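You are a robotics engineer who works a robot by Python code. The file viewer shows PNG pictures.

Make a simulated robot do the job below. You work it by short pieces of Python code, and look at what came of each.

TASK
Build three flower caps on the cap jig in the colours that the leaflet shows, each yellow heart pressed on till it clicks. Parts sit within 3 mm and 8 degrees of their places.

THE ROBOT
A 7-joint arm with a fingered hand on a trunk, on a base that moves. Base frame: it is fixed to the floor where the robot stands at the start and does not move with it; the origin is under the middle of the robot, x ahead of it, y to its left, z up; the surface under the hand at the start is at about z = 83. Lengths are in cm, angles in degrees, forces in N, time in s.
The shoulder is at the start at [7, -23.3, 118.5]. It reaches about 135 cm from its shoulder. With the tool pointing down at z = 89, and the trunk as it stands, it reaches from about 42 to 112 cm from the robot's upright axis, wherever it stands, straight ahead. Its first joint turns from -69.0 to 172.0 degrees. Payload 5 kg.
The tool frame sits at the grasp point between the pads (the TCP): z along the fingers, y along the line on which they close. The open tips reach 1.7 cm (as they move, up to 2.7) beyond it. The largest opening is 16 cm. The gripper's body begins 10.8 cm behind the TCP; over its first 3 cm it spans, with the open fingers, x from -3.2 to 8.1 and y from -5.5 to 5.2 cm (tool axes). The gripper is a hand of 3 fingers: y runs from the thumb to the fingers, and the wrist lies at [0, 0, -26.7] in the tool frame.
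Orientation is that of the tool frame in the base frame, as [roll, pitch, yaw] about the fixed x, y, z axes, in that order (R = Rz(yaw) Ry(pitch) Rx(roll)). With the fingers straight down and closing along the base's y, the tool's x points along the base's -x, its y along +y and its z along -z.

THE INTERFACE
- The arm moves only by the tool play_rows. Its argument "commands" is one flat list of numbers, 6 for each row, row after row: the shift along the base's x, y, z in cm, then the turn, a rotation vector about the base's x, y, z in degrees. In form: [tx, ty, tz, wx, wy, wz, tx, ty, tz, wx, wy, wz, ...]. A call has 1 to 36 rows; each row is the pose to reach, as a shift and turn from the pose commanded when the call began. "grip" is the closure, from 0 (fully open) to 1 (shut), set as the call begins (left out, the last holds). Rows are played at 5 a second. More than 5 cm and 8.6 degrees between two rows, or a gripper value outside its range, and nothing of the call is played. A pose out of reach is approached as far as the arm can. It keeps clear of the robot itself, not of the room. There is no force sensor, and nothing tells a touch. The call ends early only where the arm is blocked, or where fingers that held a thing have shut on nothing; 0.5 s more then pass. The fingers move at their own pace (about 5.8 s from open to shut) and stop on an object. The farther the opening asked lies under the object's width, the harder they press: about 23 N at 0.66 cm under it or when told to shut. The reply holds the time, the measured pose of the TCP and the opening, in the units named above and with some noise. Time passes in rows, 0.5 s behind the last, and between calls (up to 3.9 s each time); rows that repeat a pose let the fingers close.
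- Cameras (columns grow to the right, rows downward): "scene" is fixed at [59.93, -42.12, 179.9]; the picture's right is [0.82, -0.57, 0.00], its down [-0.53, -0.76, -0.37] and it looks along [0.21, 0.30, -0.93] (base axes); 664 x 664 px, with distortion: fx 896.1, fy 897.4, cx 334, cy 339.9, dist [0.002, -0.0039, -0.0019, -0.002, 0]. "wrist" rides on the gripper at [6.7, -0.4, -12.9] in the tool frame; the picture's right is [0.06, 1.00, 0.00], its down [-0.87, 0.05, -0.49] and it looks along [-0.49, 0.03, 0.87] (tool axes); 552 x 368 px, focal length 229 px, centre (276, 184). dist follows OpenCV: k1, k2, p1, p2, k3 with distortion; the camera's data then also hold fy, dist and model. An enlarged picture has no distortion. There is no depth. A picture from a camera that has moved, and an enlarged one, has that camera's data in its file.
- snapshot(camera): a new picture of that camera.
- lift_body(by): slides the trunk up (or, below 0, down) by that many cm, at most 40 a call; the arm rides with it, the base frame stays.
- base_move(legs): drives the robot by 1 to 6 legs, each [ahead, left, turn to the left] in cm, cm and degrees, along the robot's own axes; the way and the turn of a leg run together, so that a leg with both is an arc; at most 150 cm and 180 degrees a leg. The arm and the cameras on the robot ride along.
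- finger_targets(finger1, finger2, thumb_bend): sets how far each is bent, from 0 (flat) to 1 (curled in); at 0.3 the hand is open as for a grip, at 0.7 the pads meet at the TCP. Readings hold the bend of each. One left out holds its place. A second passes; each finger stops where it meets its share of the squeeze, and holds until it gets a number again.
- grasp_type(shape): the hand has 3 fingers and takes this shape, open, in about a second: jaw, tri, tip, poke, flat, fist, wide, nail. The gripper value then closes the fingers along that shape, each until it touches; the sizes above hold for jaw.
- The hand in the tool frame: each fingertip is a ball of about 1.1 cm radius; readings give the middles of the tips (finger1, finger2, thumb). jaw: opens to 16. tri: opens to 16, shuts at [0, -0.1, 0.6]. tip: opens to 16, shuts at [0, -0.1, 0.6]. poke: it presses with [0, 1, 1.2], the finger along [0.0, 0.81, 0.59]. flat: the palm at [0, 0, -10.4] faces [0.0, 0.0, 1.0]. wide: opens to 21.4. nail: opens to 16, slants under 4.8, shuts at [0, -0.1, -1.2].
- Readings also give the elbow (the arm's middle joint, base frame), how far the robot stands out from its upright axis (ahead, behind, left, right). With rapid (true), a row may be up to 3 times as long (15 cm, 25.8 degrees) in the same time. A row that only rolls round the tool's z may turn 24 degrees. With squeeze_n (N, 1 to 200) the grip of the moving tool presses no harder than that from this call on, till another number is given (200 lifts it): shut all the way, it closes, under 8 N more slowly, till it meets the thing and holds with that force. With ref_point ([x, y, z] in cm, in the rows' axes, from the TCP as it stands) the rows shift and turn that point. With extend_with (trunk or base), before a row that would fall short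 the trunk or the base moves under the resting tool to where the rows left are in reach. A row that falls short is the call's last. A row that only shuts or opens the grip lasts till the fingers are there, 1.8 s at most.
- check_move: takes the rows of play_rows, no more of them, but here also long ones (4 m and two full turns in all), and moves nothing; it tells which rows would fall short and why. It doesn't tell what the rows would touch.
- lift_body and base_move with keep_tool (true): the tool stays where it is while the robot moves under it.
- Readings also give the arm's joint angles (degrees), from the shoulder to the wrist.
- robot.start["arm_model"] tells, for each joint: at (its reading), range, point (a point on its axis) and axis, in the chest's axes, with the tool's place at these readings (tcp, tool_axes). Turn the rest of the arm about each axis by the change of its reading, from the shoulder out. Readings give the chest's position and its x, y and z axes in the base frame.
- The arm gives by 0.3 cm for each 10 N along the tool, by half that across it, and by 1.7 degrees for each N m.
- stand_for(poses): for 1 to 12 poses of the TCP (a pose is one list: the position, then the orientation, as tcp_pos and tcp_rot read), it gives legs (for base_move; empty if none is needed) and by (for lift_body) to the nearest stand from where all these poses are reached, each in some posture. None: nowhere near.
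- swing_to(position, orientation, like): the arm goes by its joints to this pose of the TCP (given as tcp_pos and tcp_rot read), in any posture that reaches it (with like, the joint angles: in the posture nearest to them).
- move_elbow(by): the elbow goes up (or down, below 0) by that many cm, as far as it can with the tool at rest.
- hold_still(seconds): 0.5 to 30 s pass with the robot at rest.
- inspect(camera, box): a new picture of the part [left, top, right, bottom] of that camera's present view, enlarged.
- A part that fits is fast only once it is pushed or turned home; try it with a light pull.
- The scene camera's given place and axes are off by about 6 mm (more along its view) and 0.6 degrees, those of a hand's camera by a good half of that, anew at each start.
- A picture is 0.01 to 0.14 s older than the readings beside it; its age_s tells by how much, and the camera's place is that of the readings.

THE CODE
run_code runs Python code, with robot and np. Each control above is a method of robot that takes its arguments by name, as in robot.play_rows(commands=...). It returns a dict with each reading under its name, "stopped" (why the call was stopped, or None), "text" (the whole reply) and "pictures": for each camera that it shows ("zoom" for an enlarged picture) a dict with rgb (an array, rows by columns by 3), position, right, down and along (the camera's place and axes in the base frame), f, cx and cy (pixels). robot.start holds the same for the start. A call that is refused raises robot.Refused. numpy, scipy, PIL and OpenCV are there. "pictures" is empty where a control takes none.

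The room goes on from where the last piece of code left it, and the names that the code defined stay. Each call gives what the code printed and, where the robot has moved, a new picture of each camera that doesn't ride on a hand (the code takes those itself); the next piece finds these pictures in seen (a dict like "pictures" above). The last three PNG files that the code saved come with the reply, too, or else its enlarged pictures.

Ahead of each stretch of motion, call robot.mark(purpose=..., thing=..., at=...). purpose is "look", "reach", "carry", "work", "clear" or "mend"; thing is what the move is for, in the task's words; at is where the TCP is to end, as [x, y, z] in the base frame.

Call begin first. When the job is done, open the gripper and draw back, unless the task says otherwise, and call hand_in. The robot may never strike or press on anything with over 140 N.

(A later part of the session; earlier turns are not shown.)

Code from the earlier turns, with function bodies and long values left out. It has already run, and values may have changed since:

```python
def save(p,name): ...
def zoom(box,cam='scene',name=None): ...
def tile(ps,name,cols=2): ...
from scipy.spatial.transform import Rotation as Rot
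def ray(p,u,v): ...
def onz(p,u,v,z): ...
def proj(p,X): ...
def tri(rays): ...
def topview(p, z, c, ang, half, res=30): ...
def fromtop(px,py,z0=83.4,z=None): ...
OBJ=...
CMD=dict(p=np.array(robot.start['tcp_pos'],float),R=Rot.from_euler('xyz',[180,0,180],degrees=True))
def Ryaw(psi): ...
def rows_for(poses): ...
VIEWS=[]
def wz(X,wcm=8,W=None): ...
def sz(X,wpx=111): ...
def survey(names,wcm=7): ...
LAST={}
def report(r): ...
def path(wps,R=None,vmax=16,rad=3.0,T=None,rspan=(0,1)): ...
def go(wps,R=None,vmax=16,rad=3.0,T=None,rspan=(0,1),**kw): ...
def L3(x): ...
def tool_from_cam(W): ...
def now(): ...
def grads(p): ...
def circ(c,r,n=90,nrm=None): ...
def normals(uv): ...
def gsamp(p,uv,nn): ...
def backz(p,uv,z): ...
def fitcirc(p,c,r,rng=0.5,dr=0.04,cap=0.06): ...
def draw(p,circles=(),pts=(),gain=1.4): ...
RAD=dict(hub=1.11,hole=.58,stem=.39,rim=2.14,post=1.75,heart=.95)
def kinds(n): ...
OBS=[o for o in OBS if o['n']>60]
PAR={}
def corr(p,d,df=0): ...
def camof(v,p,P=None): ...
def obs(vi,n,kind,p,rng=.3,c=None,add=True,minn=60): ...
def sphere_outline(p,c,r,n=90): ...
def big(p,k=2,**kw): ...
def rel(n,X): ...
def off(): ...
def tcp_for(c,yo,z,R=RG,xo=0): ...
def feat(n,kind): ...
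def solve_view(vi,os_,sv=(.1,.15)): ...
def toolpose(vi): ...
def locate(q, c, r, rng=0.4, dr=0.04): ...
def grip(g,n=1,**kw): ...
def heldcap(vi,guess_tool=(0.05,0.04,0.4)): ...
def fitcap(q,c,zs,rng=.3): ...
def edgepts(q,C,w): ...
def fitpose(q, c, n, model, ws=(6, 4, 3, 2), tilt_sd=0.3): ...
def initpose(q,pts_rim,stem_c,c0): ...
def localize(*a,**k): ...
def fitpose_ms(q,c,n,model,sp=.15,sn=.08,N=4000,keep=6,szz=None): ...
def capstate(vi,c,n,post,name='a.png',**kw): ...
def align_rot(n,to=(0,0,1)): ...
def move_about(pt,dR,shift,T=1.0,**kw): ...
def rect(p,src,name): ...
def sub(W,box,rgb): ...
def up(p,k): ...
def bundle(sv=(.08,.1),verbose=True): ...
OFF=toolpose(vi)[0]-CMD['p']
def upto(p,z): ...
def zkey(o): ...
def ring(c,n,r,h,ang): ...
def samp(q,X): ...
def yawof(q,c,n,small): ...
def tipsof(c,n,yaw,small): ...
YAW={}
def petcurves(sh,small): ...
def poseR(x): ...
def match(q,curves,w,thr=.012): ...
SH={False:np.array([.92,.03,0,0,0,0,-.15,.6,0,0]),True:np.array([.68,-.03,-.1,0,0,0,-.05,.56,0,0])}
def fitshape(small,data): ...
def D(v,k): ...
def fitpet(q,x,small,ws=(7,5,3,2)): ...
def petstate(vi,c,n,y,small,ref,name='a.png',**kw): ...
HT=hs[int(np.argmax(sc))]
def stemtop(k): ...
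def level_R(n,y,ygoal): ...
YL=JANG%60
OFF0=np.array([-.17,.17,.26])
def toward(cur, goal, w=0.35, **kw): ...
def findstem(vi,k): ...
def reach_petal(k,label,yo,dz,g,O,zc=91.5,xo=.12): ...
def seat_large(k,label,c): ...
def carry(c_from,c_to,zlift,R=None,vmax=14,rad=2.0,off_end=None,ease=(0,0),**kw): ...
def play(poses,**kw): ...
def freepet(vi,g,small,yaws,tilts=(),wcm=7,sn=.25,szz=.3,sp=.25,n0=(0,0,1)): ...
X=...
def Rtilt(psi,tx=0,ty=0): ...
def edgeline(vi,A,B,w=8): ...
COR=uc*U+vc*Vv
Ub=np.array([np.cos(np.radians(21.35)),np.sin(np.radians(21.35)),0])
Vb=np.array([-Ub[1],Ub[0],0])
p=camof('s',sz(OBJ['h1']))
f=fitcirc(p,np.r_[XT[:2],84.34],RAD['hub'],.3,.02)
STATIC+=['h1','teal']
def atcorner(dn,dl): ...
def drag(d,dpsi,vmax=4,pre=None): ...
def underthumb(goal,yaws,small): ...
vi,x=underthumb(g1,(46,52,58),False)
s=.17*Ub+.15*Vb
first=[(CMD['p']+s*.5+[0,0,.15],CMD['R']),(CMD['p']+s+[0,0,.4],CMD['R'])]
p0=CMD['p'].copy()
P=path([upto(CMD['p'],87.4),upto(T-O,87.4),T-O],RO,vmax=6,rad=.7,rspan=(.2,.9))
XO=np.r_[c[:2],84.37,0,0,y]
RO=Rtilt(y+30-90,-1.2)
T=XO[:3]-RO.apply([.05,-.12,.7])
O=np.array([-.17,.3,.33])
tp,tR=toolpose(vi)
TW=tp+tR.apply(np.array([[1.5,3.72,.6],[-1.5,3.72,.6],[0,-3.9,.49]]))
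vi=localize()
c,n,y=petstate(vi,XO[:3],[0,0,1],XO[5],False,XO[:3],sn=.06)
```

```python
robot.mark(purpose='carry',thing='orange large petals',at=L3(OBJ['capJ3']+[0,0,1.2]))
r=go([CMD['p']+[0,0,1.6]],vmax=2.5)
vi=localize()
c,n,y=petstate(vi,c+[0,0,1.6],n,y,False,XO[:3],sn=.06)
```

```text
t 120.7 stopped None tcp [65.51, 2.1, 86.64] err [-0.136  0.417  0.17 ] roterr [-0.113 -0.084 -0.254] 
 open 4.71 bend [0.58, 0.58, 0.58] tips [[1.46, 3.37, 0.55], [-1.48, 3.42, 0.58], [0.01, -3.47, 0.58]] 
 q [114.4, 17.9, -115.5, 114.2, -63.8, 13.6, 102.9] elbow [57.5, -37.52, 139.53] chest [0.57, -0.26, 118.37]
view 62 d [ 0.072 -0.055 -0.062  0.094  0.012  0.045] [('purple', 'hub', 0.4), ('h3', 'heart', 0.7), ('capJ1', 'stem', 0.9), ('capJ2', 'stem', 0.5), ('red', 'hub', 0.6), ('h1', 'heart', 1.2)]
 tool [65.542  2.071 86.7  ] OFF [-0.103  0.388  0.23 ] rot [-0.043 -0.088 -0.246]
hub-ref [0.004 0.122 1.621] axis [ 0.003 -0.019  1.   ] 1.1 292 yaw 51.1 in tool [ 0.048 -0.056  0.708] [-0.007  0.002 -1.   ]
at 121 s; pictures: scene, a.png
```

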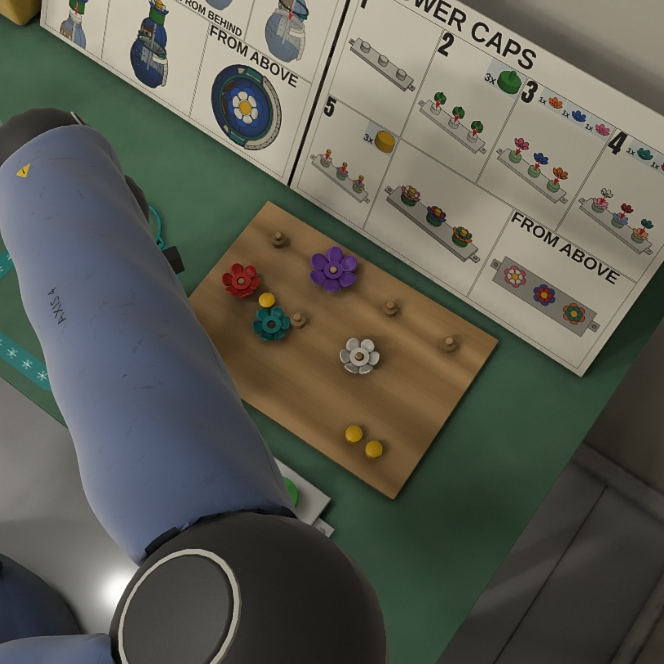

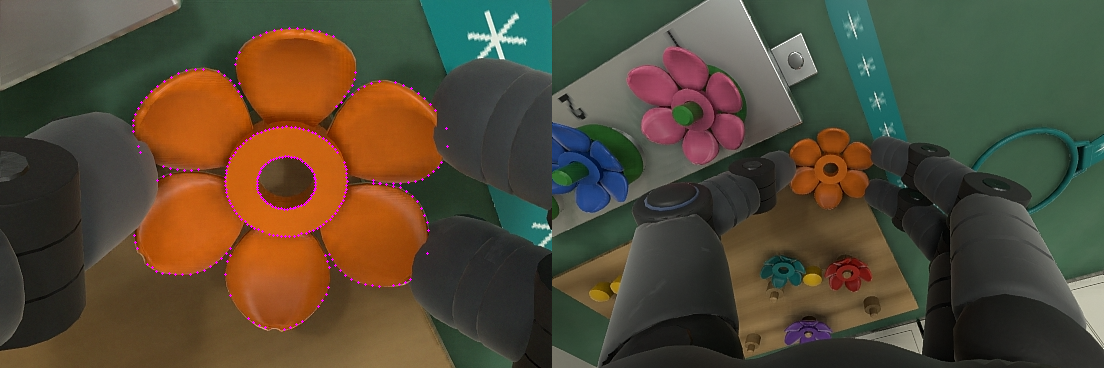

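```python
def carry(c_from,c_to,zlift,R=None,vmax=14,rad=2.0,off_end=None,ease=None,via=None,**kw):
    R=CMD['R'] if R is None else R;oe=OFF0 if off_end is None else np.array(off_end)
    tp=CMD['p']+OFF;o=(R*CMD['R'].inv()).apply(np.array(c_from)-tp)
    end=np.array(c_to)-o-oe;p0=CMD['p'].copy();e=np.r_[ease if ease is not None else (0,0),0]
    a=p0+e+[0,0,zlift-c_from[2]];b=end+[0,0,zlift-c_to[2]]
    first=[] if ease is None else [(p0+e+[0,0,.15],CMD['R']),(p0+e+[0,0,.4],CMD['R']),(p0+e+[0,0,.7],CMD['R'])]
    if first: CMD['p']=first[-1][0]
    mid=[] if via is None else [(1-t)**2*a+2*t*(1-t)*upto(via,a[2])+t*t*b for t in (.25,.5,.75)]
    try: P=path([a]+mid+[b,end+[0,0,.2]],R,vmax=vmax,rad=rad,rspan=(.1,.9))
    finally: CMD['p']=p0
    return play(first+P+[(end+[0,0,.07],R),(end,R)],**kw)
Rn=Rot.from_euler('z',-60,degrees=True)*level_R(n,y,YL)
r=carry(c-HT*n,stemtop(3)+[0,0,.35],90.0,R=Rn,vmax=12,off_end=[-.18,.17,.3],via=(74,-12))
STATIC.remove('capJ3')
vi=localize()
c,n,y=petstate(vi,stemtop(3)+[0,0,.35+HT],[0,0,1],YL,False,stemtop(3)+[0,0,HT])
q=camof(vi,wz(c,2));tile([draw(q,[circ(stemtop(3),RAD['stem'],40)],gain=2.)],'b.png',1)
```

```text
t 125.2 stopped None tcp [66.22, -21.23, 89.81] err [-0.306  0.129  0.16 ] roterr [-0.213  0.085  0.26 ] 
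 open 4.71 bend [0.58, 0.58, 0.58] tips [[1.46, 3.37, 0.55], [-1.48, 3.42, 0.58], [0.01, -3.47, 0.58]] 
 q [118.1, 40.7, -118.1, 119.9, -72.3, 13.2, 146.1] elbow [47.21, -57.07, 138.04] chest [0.57, -0.55, 118.44]
view 63 d [-0.045  0.099  0.032 -0.041  0.082 -0.072] [('white', 'hub', 0.2), ('capJ2', 'stem', 0.2)]
 tool [ 66.307 -21.281  89.878] OFF [-0.219  0.078  0.228] rot [-0.13  -0.051  0.193]
hub-ref [-0.032 -0.097  0.262] axis [-0.009  0.001  1.   ] 0.5 304 yaw 49.7 in tool [ 0.041 -0.053  0.724] [-0.004 -0.005 -1.   ]
at 125 s; pictures: scene, a.png, b.png
```

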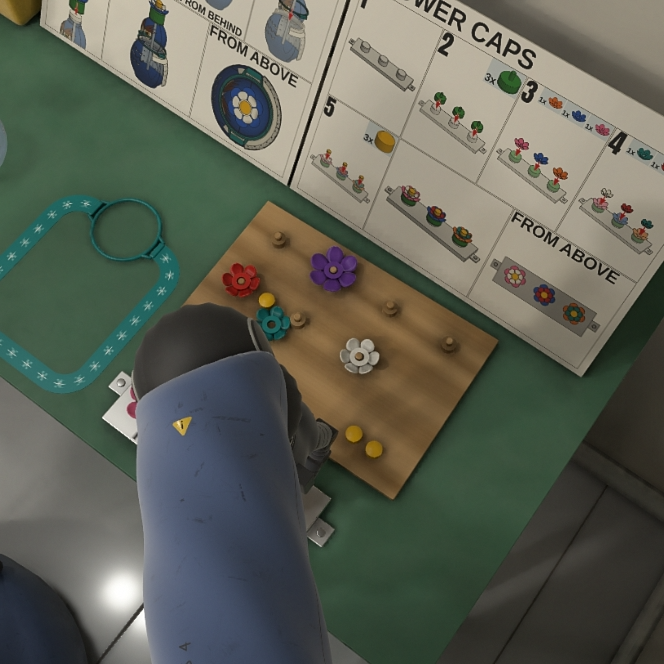

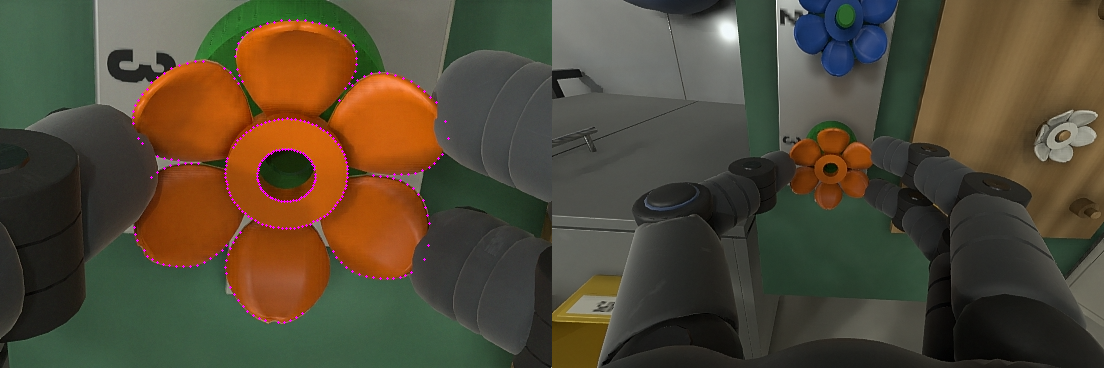

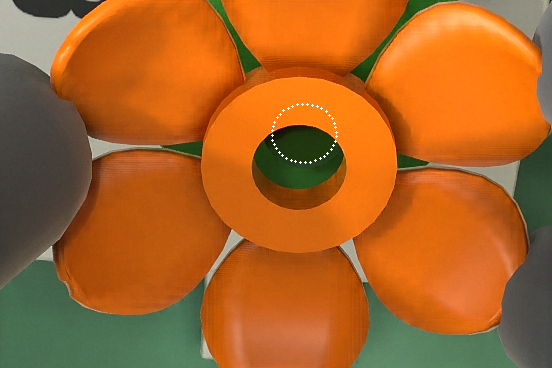

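```python
g=toward(c-HT*n,stemtop(3)+[.01,.02,-.45])
r=go([g+[0,0,.52],g],T=1.0)
vi=localize()
c,n,y=petstate(vi,stemtop(3)+[0,0,.05],[0,0,1],YL,False,stemtop(3)+[0,0,HT])
```

```text
t 126.4 stopped None tcp [66.38, -20.98, 89.22] err [-0.14   0.321  0.316] roterr [-0.213  0.085  0.26 ] 
 open 4.71 bend [0.58, 0.58, 0.58] tips [[1.46, 3.37, 0.55], [-1.48, 3.42, 0.58], [0.01, -3.47, 0.58]] 
 q [118.0, 40.4, -118.9, 120.0, -71.4, 12.7, 146.3] elbow [47.22, -57.42, 138.18] chest [0.58, -0.55, 118.41]
view 64 d [-0.104 -0.    -0.022 -0.007 -0.019  0.028] [('white', 'hub', 0.2), ('capJ2', 'stem', 0.2)]
 tool [ 66.311 -21.129  89.158] OFF [-0.209  0.172  0.254] rot [-0.217 -0.091  0.216]
hub-ref [-0.03   0.051 -0.461] axis [-0.006  0.005  1.   ] 0.48 302 yaw 49.6 in tool [ 0.04  -0.055  0.726] [-0.003 -0.001 -1.   ]
at 126 s; pictures: scene, a.png
```

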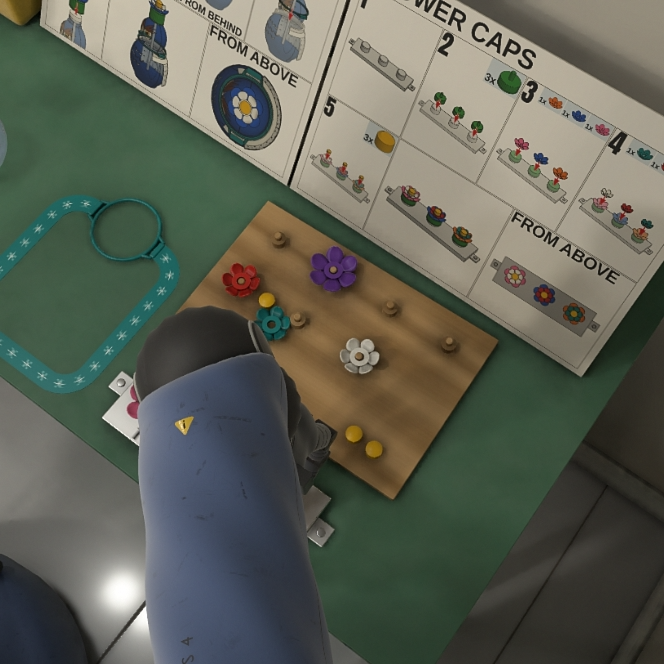

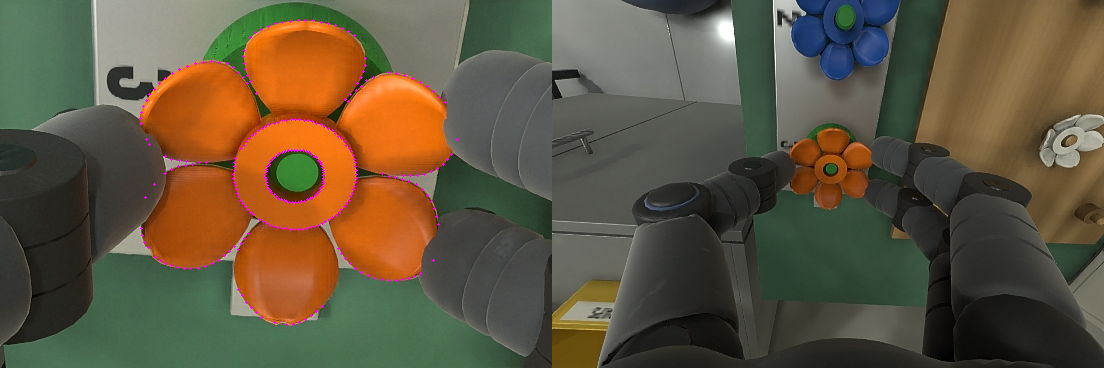

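```python
findstem(vi,3)
def seat_large(k,label,c,g=.615):
    d=OBJ['capJ%d'%k]+[0,0,HT+.03]-c
    go([CMD['p']+d*[.6,.6,1]],vmax=2.5)
    vi=localize();ref=OBJ['capJ%d'%k]+[0,0,HT]
    c,n,y=petstate(vi,ref+[0,0,.08],[0,0,1],YL,False,ref,'b.png')
    assert c[2]-ref[2]<.3 and n[2]>.997
    robot.mark(purpose='clear',thing=label,at=L3(CMD['p']+OFF))
    grip(g)
    vi=localize()
    c,n,y=petstate(vi,ref,[0,0,1],YL,False,ref,'a.png')
    findstem(vi,k);STATIC.append('capJ%d'%k)
seat_large(3,'orange large petals',c,.64)
print(np.round(petcurves(SH[True],True)[0][18:],2));print(np.round(petcurves(SH[False],False)[0][18:],2))
```

```text
stem 3 [-0.015  0.124  0.   ] 0.38175672695937424 120
t 127.5 stopped None tcp [66.17, -20.99, 87.97] err [-0.358  0.267  0.312] roterr [-0.247  0.179  0.259] 
 open 4.71 bend [0.58, 0.58, 0.58] tips [[1.46, 3.37, 0.55], [-1.48, 3.42, 0.58], [0.01, -3.47, 0.58]] 
 q [116.9, 40.3, -119.1, 119.9, -71.0, 11.6, 146.4] elbow [48.1, -57.05, 137.22] chest [0.58, -0.55, 118.4]
view 65 d [-0.093  0.082  0.021 -0.041 -0.018  0.016] [('white', 'hub', 0.2), ('capJ2', 'stem', 0.2)]
 tool [ 66.293 -21.062  87.897] OFF [-0.235  0.195  0.239] rot [-0.182 -0.076  0.207]
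hub-ref [-0.029 -0.006  0.026] axis [-0.007 -0.003  1.   ] 0.4 285 yaw 49.7 in tool [ 0.038 -0.052  0.716] [-0.01  -0.004 -1.   ]
t 128.6 stopped None tcp [66.18, -20.99, 88.0] err [-0.348  0.267  0.342] roterr [-0.213  0.085  0.26 ] 
 open 5.68 bend [0.56, 0.56, 0.56] tips [[1.52, 3.88, 0.58], [-1.51, 3.86, 0.57], [-0.01, -4.03, 0.5]] 
 q [116.9, 40.3, -119.1, 119.9, -71.0, 11.6, 146.4] elbow [48.1, -57.05, 137.22] chest [0.58, -0.55, 118.41]
view 66 d [-0.091  0.086  0.018 -0.045 -0.014  0.014] [('white', 'hub', 0.3), ('capJ2', 'stem', 0.2)]
 tool [ 66.307 -21.062  87.923] OFF [-0.222  0.195  0.265] rot [-0.178 -0.121  0.213]
hub-ref [-0.025 -0.004 -0.087] axis [-0.001 -0.001  1.   ] 0.09 287 yaw 49.6 in tool [ 0.045 -0.06   0.855] [-0.01   0.002 -1.   ]
stem 3 [-0.013  0.012  0.   ] 0.37942208337862376 107
[[ 2.23  0.04  0.45]
 [ 2.23  0.12  0.43]
 [ 2.22  0.2   0.41]
 [ 2.2   0.28  0.38]
 [ 2.18  0.37  0.33]
 [ 2.14  0.45  0.28]
 [ 2.1   0.54  0.21]
 [ 2.05  0.62  0.14]
 [ 1.98  0.7   0.07]
 [ 1.9   0.76 -0.  ]
 [ 1.81  0.81 -0.07]
 [ 1.71  0.84 -0.14]
 [ 1.6   0.84 -0.19]
 [ 1.5   0.82 -0.23]
 [ 1.4   0.78 -0.26]
 [ 1.31  0.72 -0.28]
 [ 1.24  0.66 -0.28]
 [ 1.17  0.6  -0.27]]
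[[ 2.98  0.06  0.44]
 [ 2.97  0.18  0.43]
 [ 2.94  0.31  0.4 ]
 [ 2.9   0.43  0.35]
 [ 2.85  0.54  0.3 ]
 [ 2.78  0.65  0.24]
 [ 2.71  0.75  0.17]
 [ 2.61  0.84  0.11]
 [ 2.51  0.92  0.04]
 [ 2.39  0.99 -0.02]
 [ 2.26  1.03 -0.08]
 [ 2.13  1.05 -0.13]
 [ 2.    1.04 -0.17]
 [ 1.87  1.01 -0.21]
 [ 1.75  0.97 -0.24]
 [ 1.64  0.92 -0.26]
 [ 1.52  0.87 -0.28]
 [ 1.4   0.82 -0.29]]
at 129 s; pictures: scene, b.png, a.png
```

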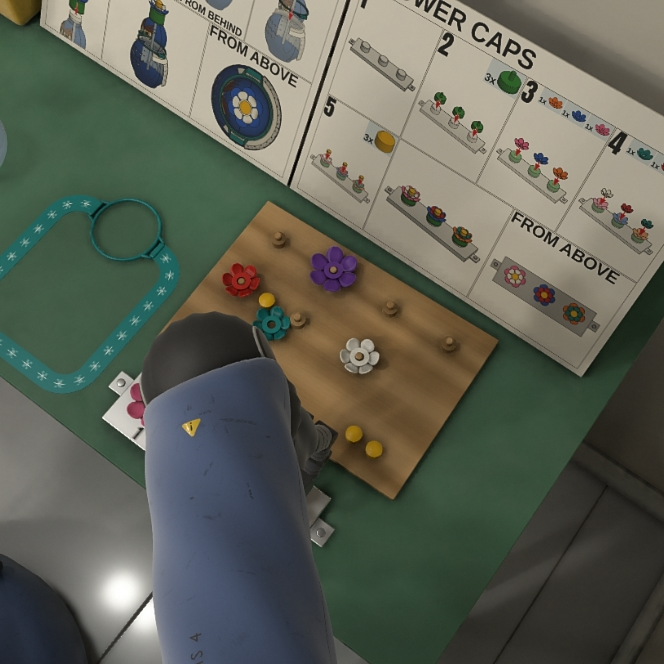

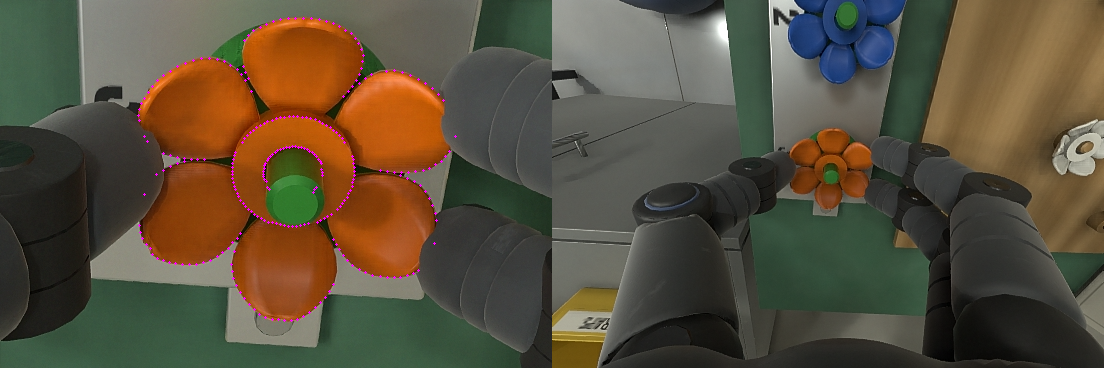

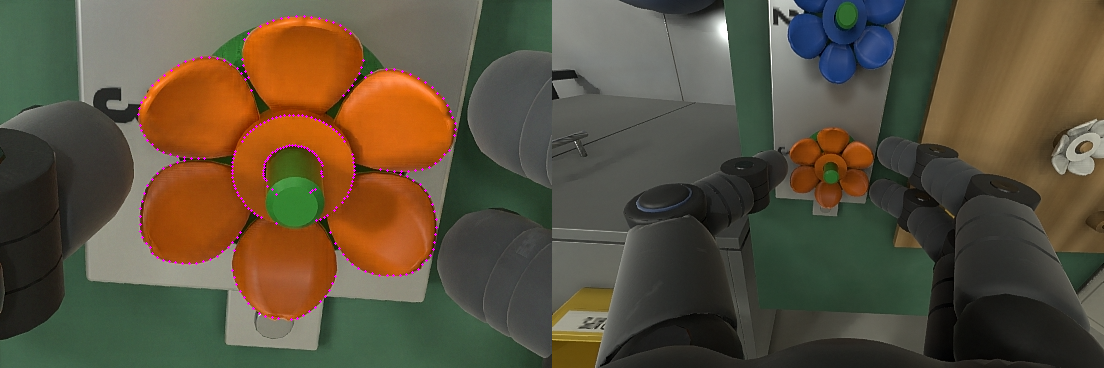

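```python
def reach_small(k,label,O,g=.725,zc=91.6,yo=.05,dz=.7,psi=None):
    Rp=Rtilt(YAW[k]+30-90 if psi is None else psi,-1.2)
    T=OBJ[k]-Rp.apply([.06,yo,dz])
    robot.mark(purpose='reach',thing=label,at=L3(T));O=np.array(O)
    P=path([upto(CMD['p'],zc),upto(T-O,90.0),T-O+[0,0,.2]],Rp,vmax=16,rad=2.2,rspan=(.15,.85))
    play(P+[(T-O+[0,0,.07],Rp),(T-O,Rp)],grip=g)
    vi=localize();STATIC.remove(k)
    return petstate(vi,OBJ[k],[0,0,1],YAW[k],True,OBJ[k])
c,n,y=reach_small('white','white small petals',[-.09,.15,.24])
```

```text
t 131.7 stopped None tcp [82.82, -12.82, 86.09] err [-0.014  0.253  0.212] roterr [-0.     0.    -0.137] 
 open 4.42 bend [0.59, 0.59, 0.59] tips [[1.48, 3.27, 0.64], [-1.54, 3.22, 0.74], [-0.05, -3.3, 0.44]] 
 q [112.7, 25.5, -121.6, 95.0, -65.8, 17.7, 106.7] elbow [55.68, -44.5, 136.74] chest [0.68, -0.37, 118.39]
view 67 d [ 0.025 -0.008  0.053 -0.01   0.054 -0.013] [('purple', 'hub', 0.2), ('white', 'hub', 0.3), ('h2', 'heart', 0.3)]
 tool [ 82.835 -12.83   86.15 ] OFF [0.001 0.243 0.272] rot [-0.054 -0.244 -0.155]
hub-ref [-0.007  0.005  0.017] axis [-0.001 -0.001  1.   ] 0.04 313 yaw 21.4 in tool [ 0.084 -0.082  0.712] [-0.004  0.022 -1.   ]
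at 132 s; pictures: scene, a.png
```

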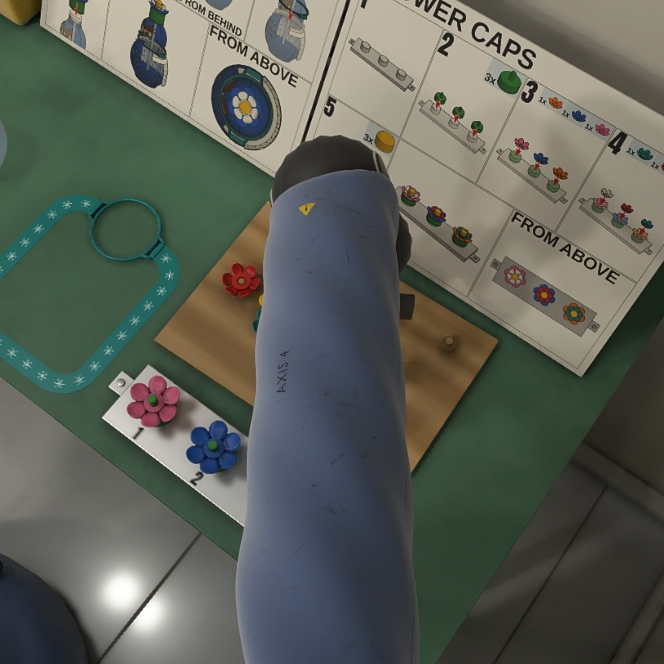

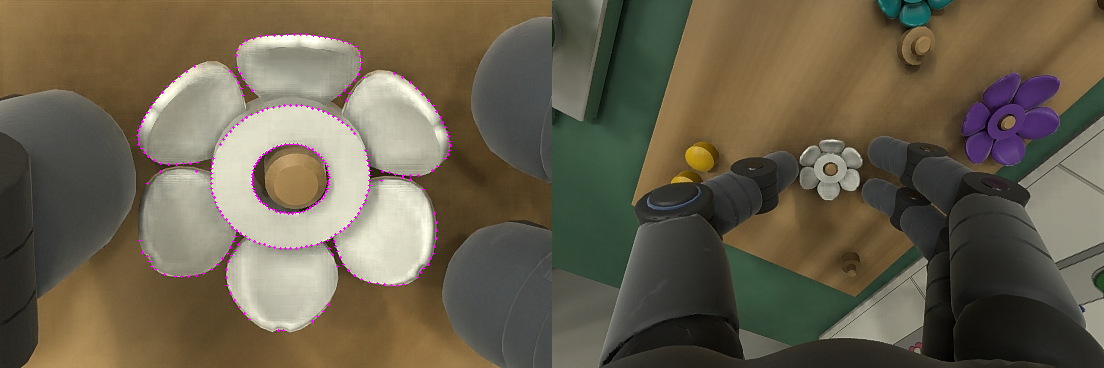

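```python
r=grip(1,squeeze_n=5)
vi=localize()
c,n,y=petstate(vi,OBJ['white'],[0,0,1],YAW['white'],True,OBJ['white'],sn=.06)
```

```text
t 133.0 stopped None tcp [82.81, -12.85, 86.09] err [-0.024  0.223  0.212] roterr [-0.     0.    -0.137] 
 open 3.02 bend [0.63, 0.64, 0.63] tips [[1.53, 2.39, 0.46], [-1.47, 2.33, 0.55], [0.03, -2.48, 0.38]] 
 q [112.8, 25.5, -121.6, 95.0, -65.8, 17.7, 106.7] elbow [55.68, -44.5, 136.74] chest [0.68, -0.37, 118.39]
view 68 d [-0.371 -0.085  0.011  0.013 -0.219  0.427] [('purple', 'hub', 0.3), ('h2', 'heart', 0.4)]
 tool [ 82.48  -13.187  86.137] OFF [-0.353 -0.114  0.259] rot [-0.067 -0.195 -0.684]
hub-ref [-0.107  0.068  0.816] axis [-0.249 -0.261  0.933] 21.14 305 yaw 21.5 in tool [ 0.15   0.422 -0.089] [ 0.024 -0.339 -0.941]
at 133 s; pictures: scene, a.png
```

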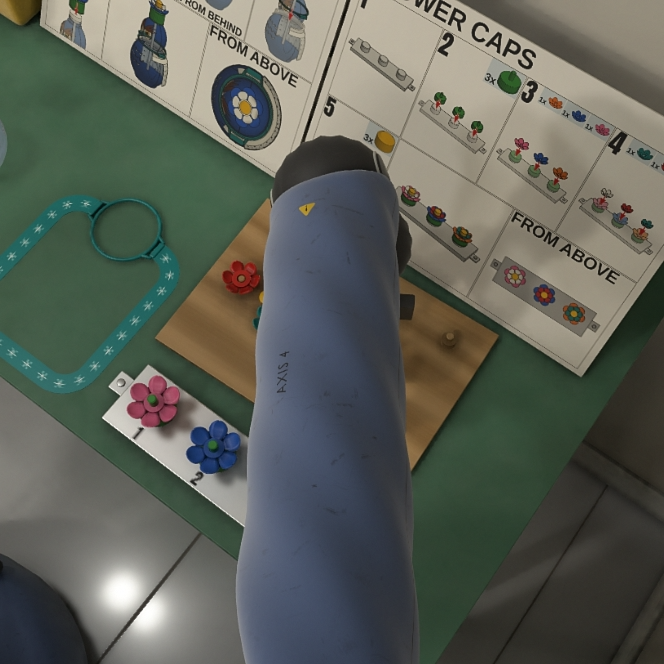

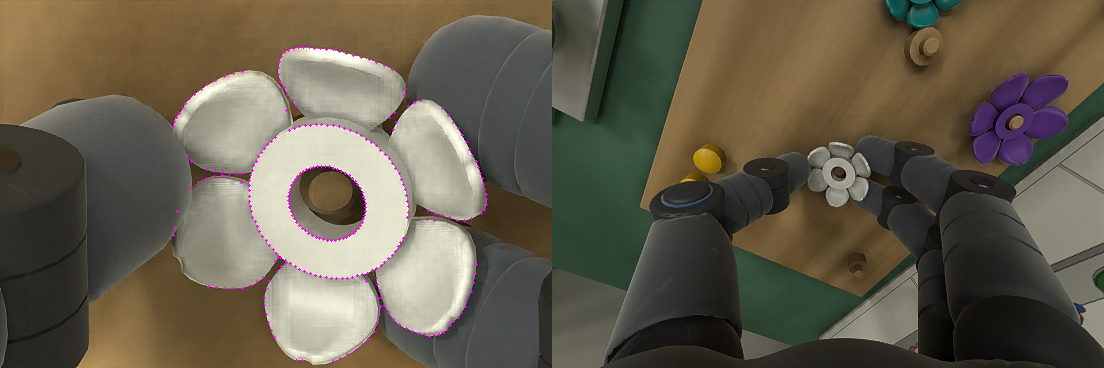

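```python
OBS[:]=[o for o in OBS if o['v']<=42]
ONB=['purple','h1','h2','h3','red','teal','white']
V=survey([]);vi=len(VIEWS)-1;PAR[('v',vi)]=PAR[('v',67)].copy()
for k in ('purple','h2'):
    q=camof(vi,wz(OBJ[k],5));f=fitcirc(q,OBJ[k],RAD[kinds(k)[0]],.7,.02);print(k,f['c']-OBJ[k],f['n'],f['r'])
p=camof('s',sz(OBJ['red']));f=fitcirc(p,OBJ['red'],RAD['hub'],.7,.02);print('red',f['c']-OBJ['red'],f['n'])
c,n,y=petstate(vi,c+[.33,.35,0],n,y,True,OBJ['white'],sn=.06)
tp,tR=toolpose(vi);TW=tp+tR.apply(np.array(LAST['fingertips']))
q=up(camof(vi,wz(c,6)),2);tile([draw(q,[sphere_outline(q,t,r_) for t,r_ in zip(TW,(1.05,1.05,1.2))],gain=1.4)],'b.png',1)
X=np.r_[c,n[:2]/n[2],y];L_=poseR(X).inv().apply(TW-c);print(L_,np.hypot(L_[:,0],L_[:,1]),np.degrees(np.arctan2(L_[:,1],L_[:,0])))
```

```text
Traceback (most recent call last):
  File "code83", line 2, in <module>
    OBS[:]=[o for o in OBS if o['v']<=42]
                              ^^^^^^^^^^
TypeError: '<=' not supported between instances of 'str' and 'int'
at 133 s; pictures: none, as the robot has not moved
```

```python
ONB=['purple','h1','h2','h3','red','teal','white']
V=survey([]);vi=len(VIEWS)-1;PAR[('v',vi)]=PAR[('v',67)].copy()
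for k in ('purple','h2'):
    q=camof(vi,wz(OBJ[k],5));f=fitcirc(q,OBJ[k],RAD[kinds(k)[0]],.7,.02);print(k,f['c']-OBJ[k],f['n'],f['r'])
p=camof('s',sz(OBJ['red']));f=fitcirc(p,OBJ['red'],RAD['hub'],.7,.02);print('red',f['c']-OBJ['red'],f['n'])
c,n,y=petstate(vi,c+[.33,.35,0],n,y,True,OBJ['white'],sn=.06)
tp,tR=toolpose(vi);TW=tp+tR.apply(np.array(LAST['fingertips']))
q=up(camof(vi,wz(c,6)),2);tile([draw(q,[sphere_outline(q,t,r_) for t,r_ in zip(TW,(1.05,1.05,1.2))],gain=1.4)],'b.png',1)
X=np.r_[c,n[:2]/n[2],y];L_=poseR(X).inv().apply(TW-c);print(L_,np.hypot(L_[:,0],L_[:,1]),np.degrees(np.arctan2(L_[:,1],L_[:,0])))
```

```text
purple [0.253 0.37  0.   ] 116 1.1046061902990445
h2 [0.402 0.268 0.   ] 115 0.9236594297027041
red [0.158 0.257 0.   ] 114
hub-ref [0.234 0.392 0.821] axis [-0.246 -0.262  0.933] 21.08 305 yaw 22.0 in tool [ 0.148  0.424 -0.082] [ 0.024 -0.337 -0.941]
[[ 0.776  2.041 -1.14 ]
 [ 2.152 -0.623 -1.276]
 [-2.465 -1.514  0.543]] [2.184 2.24  2.893] [  69.188  -16.15  -148.439]
at 133 s; pictures: a.png, b.png
```

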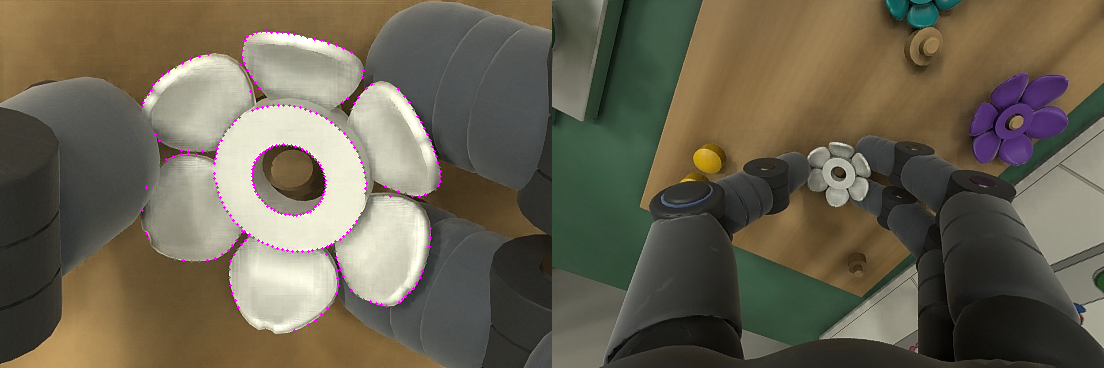

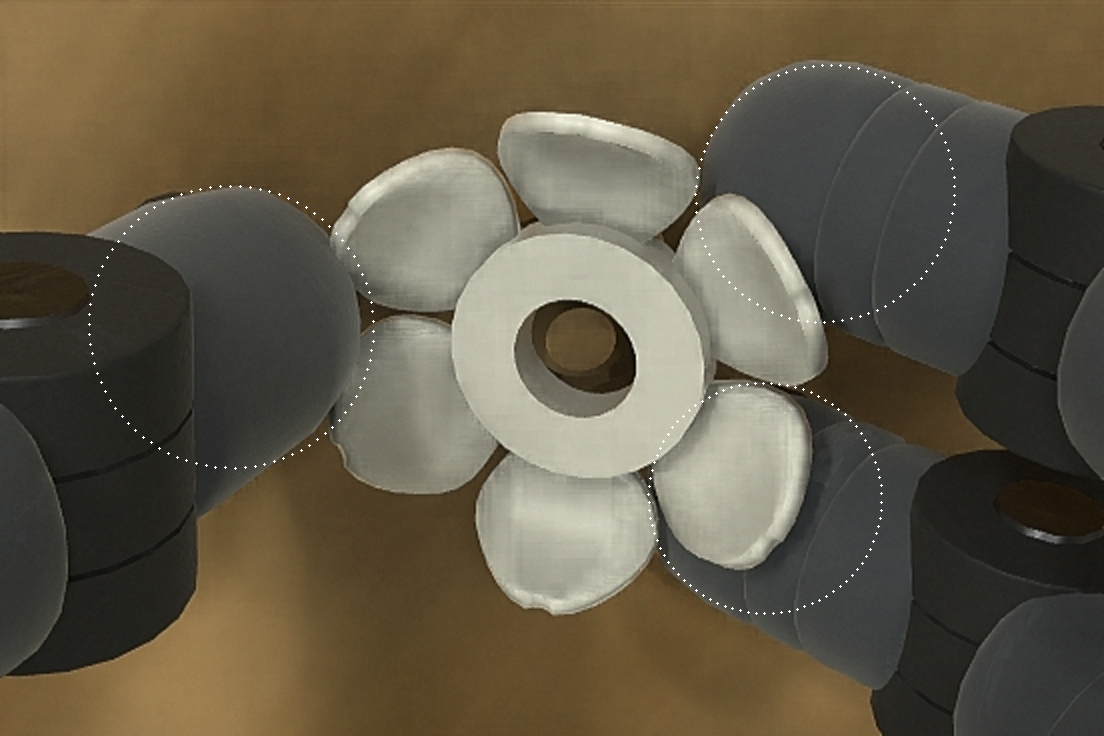

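```python
q0=camof(67,VIEWS[67]['z']['white'])
f=fitcirc(q0,OBJ['white']+[0,0,.12],.32,.15,.12);print('peg before',f['c']-OBJ['white'],f['r'],f['n']);rp=f['r'];peg0=f['c']
f1=fitcirc(camof(27,VIEWS[27]['z']['white']),OBJ['white']+[0,0,.12],.32,.2,.12);print('peg v27',f1['c']-OBJ['white'],f1['r'],f1['n'])
q=camof(vi,wz(c,3));f=fitcirc(q,peg0+[.33,.35,0],rp,.2,.02);print('peg now',f['c']-peg0,f['r'],f['n']);peg=f['c']
assert f['n']>80
hb=c-(HT-.12)*n;d=peg-hb;d[2]=-.46;print(d)
robot.mark(purpose='mend',thing='white small petals',at=L3(tp+d))
r=go([CMD['p']+d*[.75,.75,.1],CMD['p']+d*[.75,.75,1]],T=1.0)
def quickview():
    V=survey([]);vi=len(VIEWS)-1;PAR[('v',vi)]=np.zeros(6);return vi
# move the board's things in the map
A_=np.array([OBJ['purple'][:2],OBJ['h2'][:2]]);B_=A_+np.array([[.253,.37],[.402,.268]])
def rigid2(A,B):
    a,b=A-A.mean(0),B-B.mean(0);th=np.arctan2((a[:,0]*b[:,1]-a[:,1]*b[:,0]).sum(),(a*b).sum());R2=np.array([[np.cos(th),-np.sin(th)],[np.sin(th),np.cos(th)]])
    return (lambda X:np.r_[R2@(X[:2]-A.mean(0))+B.mean(0),X[2]]),np.degrees(th)
Fm,th=rigid2(A_,B_);print(th)
for k in ONB: OBJ[k]=Fm(OBJ[k])
vi=localize()
c,n,y=petstate(vi,c+d,n,y,True,peg,sn=.06);print('hole bottom-peg',c-HT*n-peg)
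```

```text
peg before [0.095 0.013 0.12 ] 0.3324932978038649 65
peg v27 [-0.066  0.002  0.12 ] 0.34861027873437733 68
peg now [0.333 0.365 0.   ] 0.3058241949705072 111
[ 0.106 -0.109 -0.46 ]
t 134.5 stopped None tcp [82.82, -12.81, 85.57] err [-0.093  0.345  0.152] roterr [-0.     0.    -0.137] 
 open 0.48 bend [0.68, 0.7, 0.68] tips [[1.51, 1.4, 0.66], [-1.5, 0.85, 0.54], [0.05, -1.38, 0.37]] 
 q [112.4, 25.4, -121.7, 94.7, -65.7, 17.5, 106.6] elbow [55.98, -44.35, 136.64] chest [0.69, -0.37, 118.39]
0.5153543599569189
view 70 d [ 0.134  0.143  0.078 -0.072  0.042 -0.038] [('purple', 'hub', 0.2), ('h2', 'heart', 0.3)]
 tool [ 82.981 -12.875  85.716] OFF [0.068 0.28  0.298] rot [-0.079 -0.331 -0.2  ]
hub-ref [ 0.121 -0.562  0.675] axis [-0.31  -0.334  0.89 ] 27.11 110 yaw 25.5 in tool [-0.331  0.09  -0.495] [ 0.027 -0.434 -0.901]
hole bottom-peg [ 0.269 -0.402  0.248]
at 135 s; pictures: scene, a.png
```

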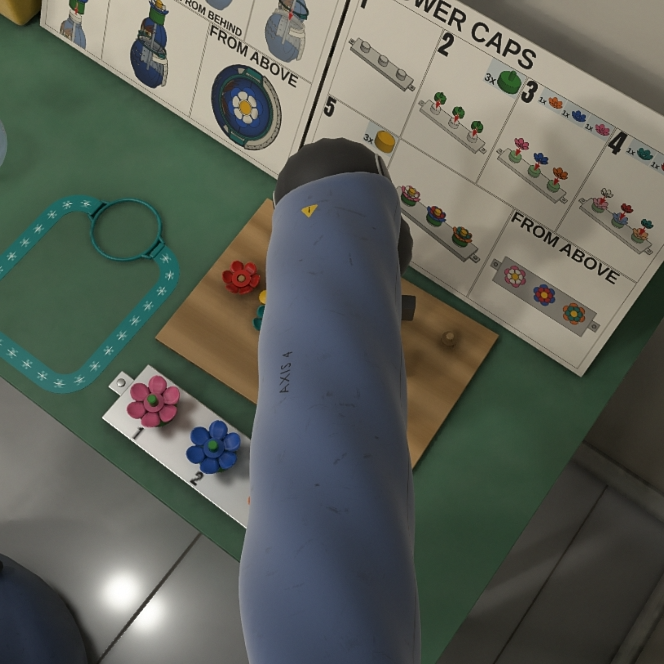

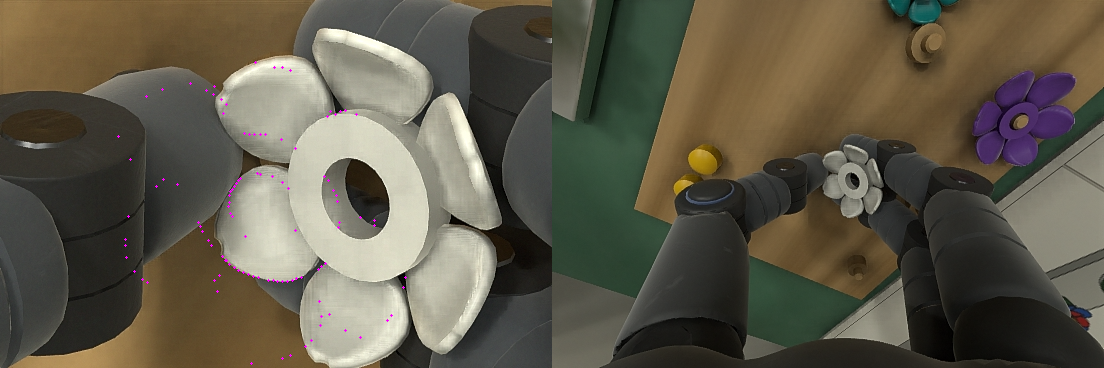

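```python
vi=localize()
p=camof('s',sz(OBJ['red']));f=fitcirc(p,OBJ['red'],RAD['hub'],.7,.02);print('red',f['c']-OBJ['red'],f['n'])
Wc=camof(vi,VIEWS[vi]['W']);tp,tR=toolpose(vi)
best=None
for z in (86.8,87.2,87.6):
    X,im=freepet(vi,onz(Wc,852-552,181,z),True,(15,25,35),[(-.5,-.6)],wcm=5.5,n0=(-.5,-.6,1),sn=.2,sp=.12,szz=.2)
    print('in tool',tR.inv().apply(X[:3]-tp),tR.inv().apply(poseR(X).apply([0,0,1])))
TW=tp+tR.apply(np.array(LAST['fingertips']))
q=up(camof(vi,wz(X[:3],7)),2);tile([draw(q,[sphere_outline(q,t,r_) for t,r_ in zip(TW,(1.05,1.05,1.2))]+[circ(peg-[0,0,.55],.92,30)],gain=1.4),im],'a.png',1)
```

```text
view 71 d [ 0.135  0.143  0.081 -0.071  0.038 -0.039] [('purple', 'hub', 0.2), ('h2', 'heart', 0.3)]
 tool [ 82.983 -12.876  85.713] OFF [0.07  0.279 0.295] rot [-0.083 -0.328 -0.2  ]
red [-0.044 -0.001  0.   ] 115
[ 83.364 -11.731  87.167  -0.676  -0.696  26.209] 293 tilt 44.1 dir -134
in tool [ 0.414  1.165 -1.429] [ 0.061 -0.676 -0.734]
[ 83.361 -11.73   87.169  -0.677  -0.695  26.261] 299 tilt 44.1 dir -134
in tool [ 0.417  1.164 -1.432] [ 0.061 -0.676 -0.734]
[ 83.363 -11.732  87.167  -0.673  -0.689  26.181] 308 tilt 43.9 dir -134
in tool [ 0.414  1.164 -1.429] [ 0.062 -0.674 -0.737]
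at 135 s; pictures: a.png
```

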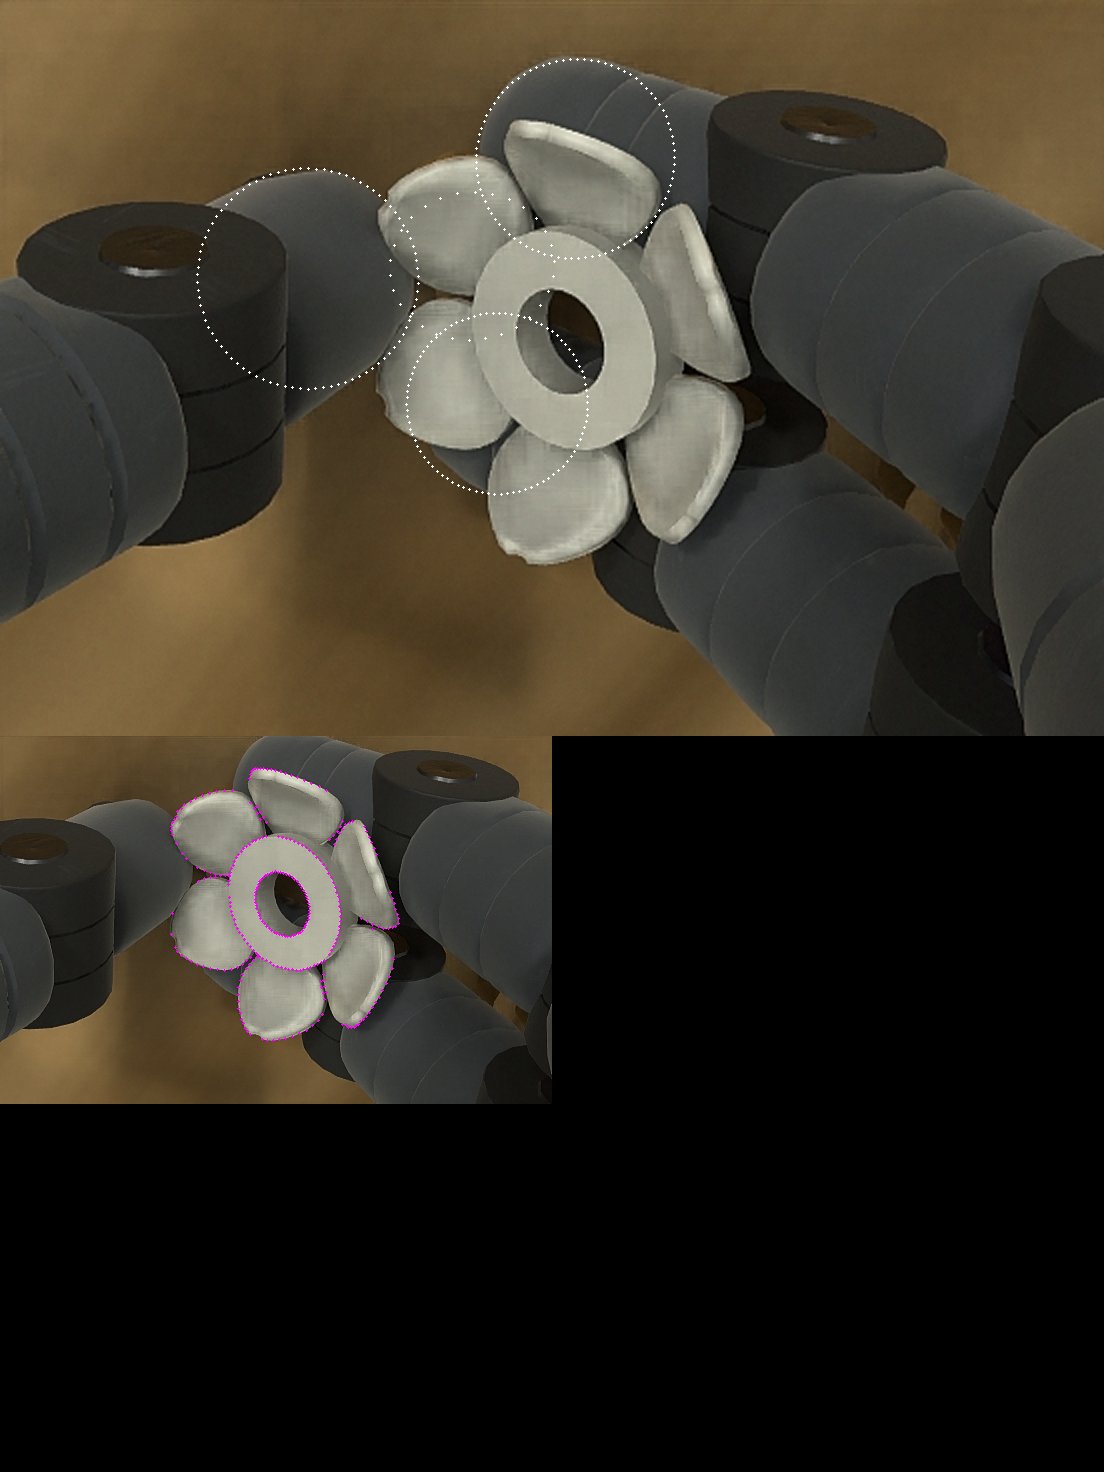

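```python
XW=X.copy()
robot.mark(purpose='mend',thing='white small petals',at=[68,1,86])
r=robot.finger_targets(finger1=.683,finger2=.69,thumb_bend=.68);report(r)
def cradle(prev_tool=None):
    global XW,WT
    vi=localize();tp,tR=toolpose(vi)
    g=tp+tR.apply(WT[0]);n0=tR.apply(WT[1]);y0=WT[2]+np.degrees(np.arctan2(*tR.apply([1,0,0])[1::-1]))
    XW,im=freepet(vi,g,True,(y0-8,y0,y0+8),[tuple(n0[:2]/n0[2])],wcm=6,n0=n0,sn=.15,sp=.25,szz=.3)
    WT=(tR.inv().apply(XW[:3]-tp),tR.inv().apply(poseR(XW).apply([0,0,1])),XW[5]-np.degrees(np.arctan2(*tR.apply([1,0,0])[1::-1])));print('in tool',WT)
    tile([im,VIEWS[vi]['W']],'a.png');return vi
WT=(tR.inv().apply(XW[:3]-tp),tR.inv().apply(poseR(XW).apply([0,0,1])),XW[5]-np.degrees(np.arctan2(*tR.apply([1,0,0])[1::-1])))
vi=cradle()
```

```text
t 135.8 stopped None tcp [82.79, -12.78, 85.58] err [-0.123  0.375  0.162] roterr [-0.     0.    -0.137] 
 open 1.94 bend [0.68, 0.69, 0.68] tips [[1.49, 1.53, 0.51], [-1.52, 1.23, 0.59], [0.0, -1.67, 0.5]] 
 q [112.4, 25.4, -121.7, 94.7, -65.7, 17.5, 106.6] elbow [55.98, -44.35, 136.64] chest [0.68, -0.35, 118.39]
view 72 d [ 0.138  0.144  0.065 -0.076  0.049 -0.037] [('purple', 'hub', 0.2), ('h2', 'heart', 0.3)]
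 tool [ 82.967 -12.835  85.706] OFF [0.054 0.32  0.288] rot [-0.081 -0.313 -0.165]
[ 83.189 -11.665  86.927  -0.426  -0.621  29.986] 308 tilt 37.0 dir -124
in tool (array([ 0.554,  1.079, -1.199]), array([-0.05 , -0.581, -0.812]), np.float64(-111.18485806507759))
at 136 s; pictures: scene, a.png
```

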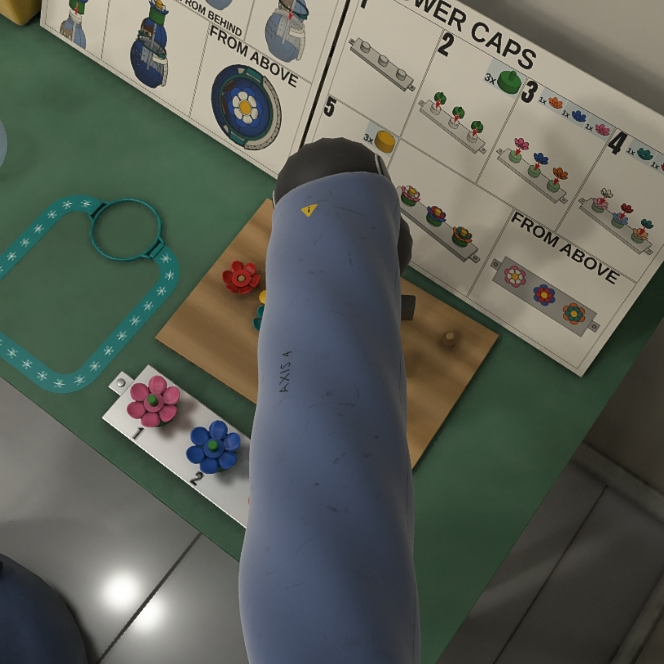

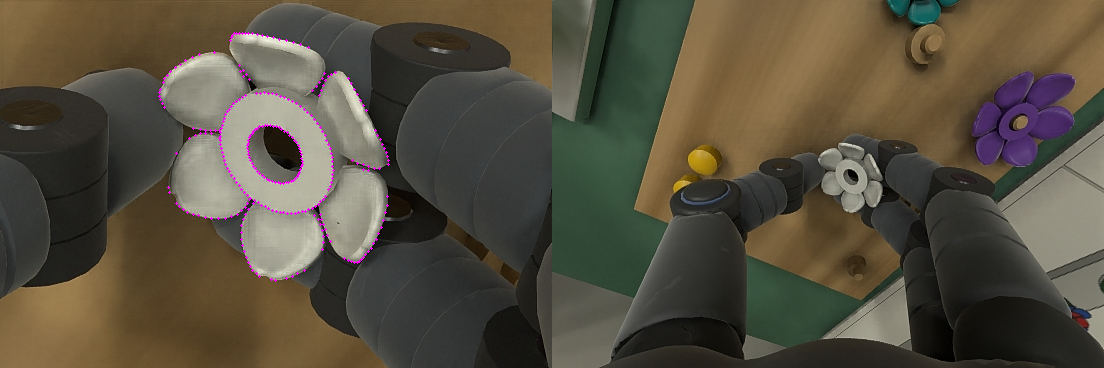

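```python
robot.mark(purpose='mend',thing='white small petals',at=L3(tp))
r=robot.finger_targets(thumb_bend=.66);report(r)
vi=cradle();tp,tR=toolpose(vi)
nW=poseR(XW).apply([0,0,1]);print('hole bottom - peg (tool axes)',tR.inv().apply(XW[:3]-HT*nW-peg))
```

```text
t 136.9 stopped None tcp [82.81, -12.81, 85.57] err [-0.103  0.345  0.152] roterr [-0.     0.    -0.137] 
 open 2.53 bend [0.68, 0.69, 0.65] tips [[1.49, 1.53, 0.51], [-1.52, 1.23, 0.59], [0.01, -2.23, 0.5]] 
 q [112.4, 25.4, -121.7, 94.7, -65.7, 17.5, 106.6] elbow [55.98, -44.35, 136.64] chest [0.68, -0.35, 118.4]
view 73 d [ 0.14   0.147  0.081 -0.062  0.03  -0.044] [('purple', 'hub', 0.3), ('h2', 'heart', 0.3)]
 tool [ 82.982 -12.864  85.712] OFF [0.069 0.291 0.294] rot [-0.095 -0.293 -0.179]
[ 82.899 -11.774  86.734  -0.404  -0.621  34.904] 312 tilt 36.5 dir -123
in tool (array([ 0.743,  0.82 , -1.007]), array([-0.064, -0.574, -0.817]), np.float64(-106.25395835901428))
hole bottom - peg (tool axes) [ 0.661  0.668 -0.798]
at 137 s; pictures: scene, a.png
```

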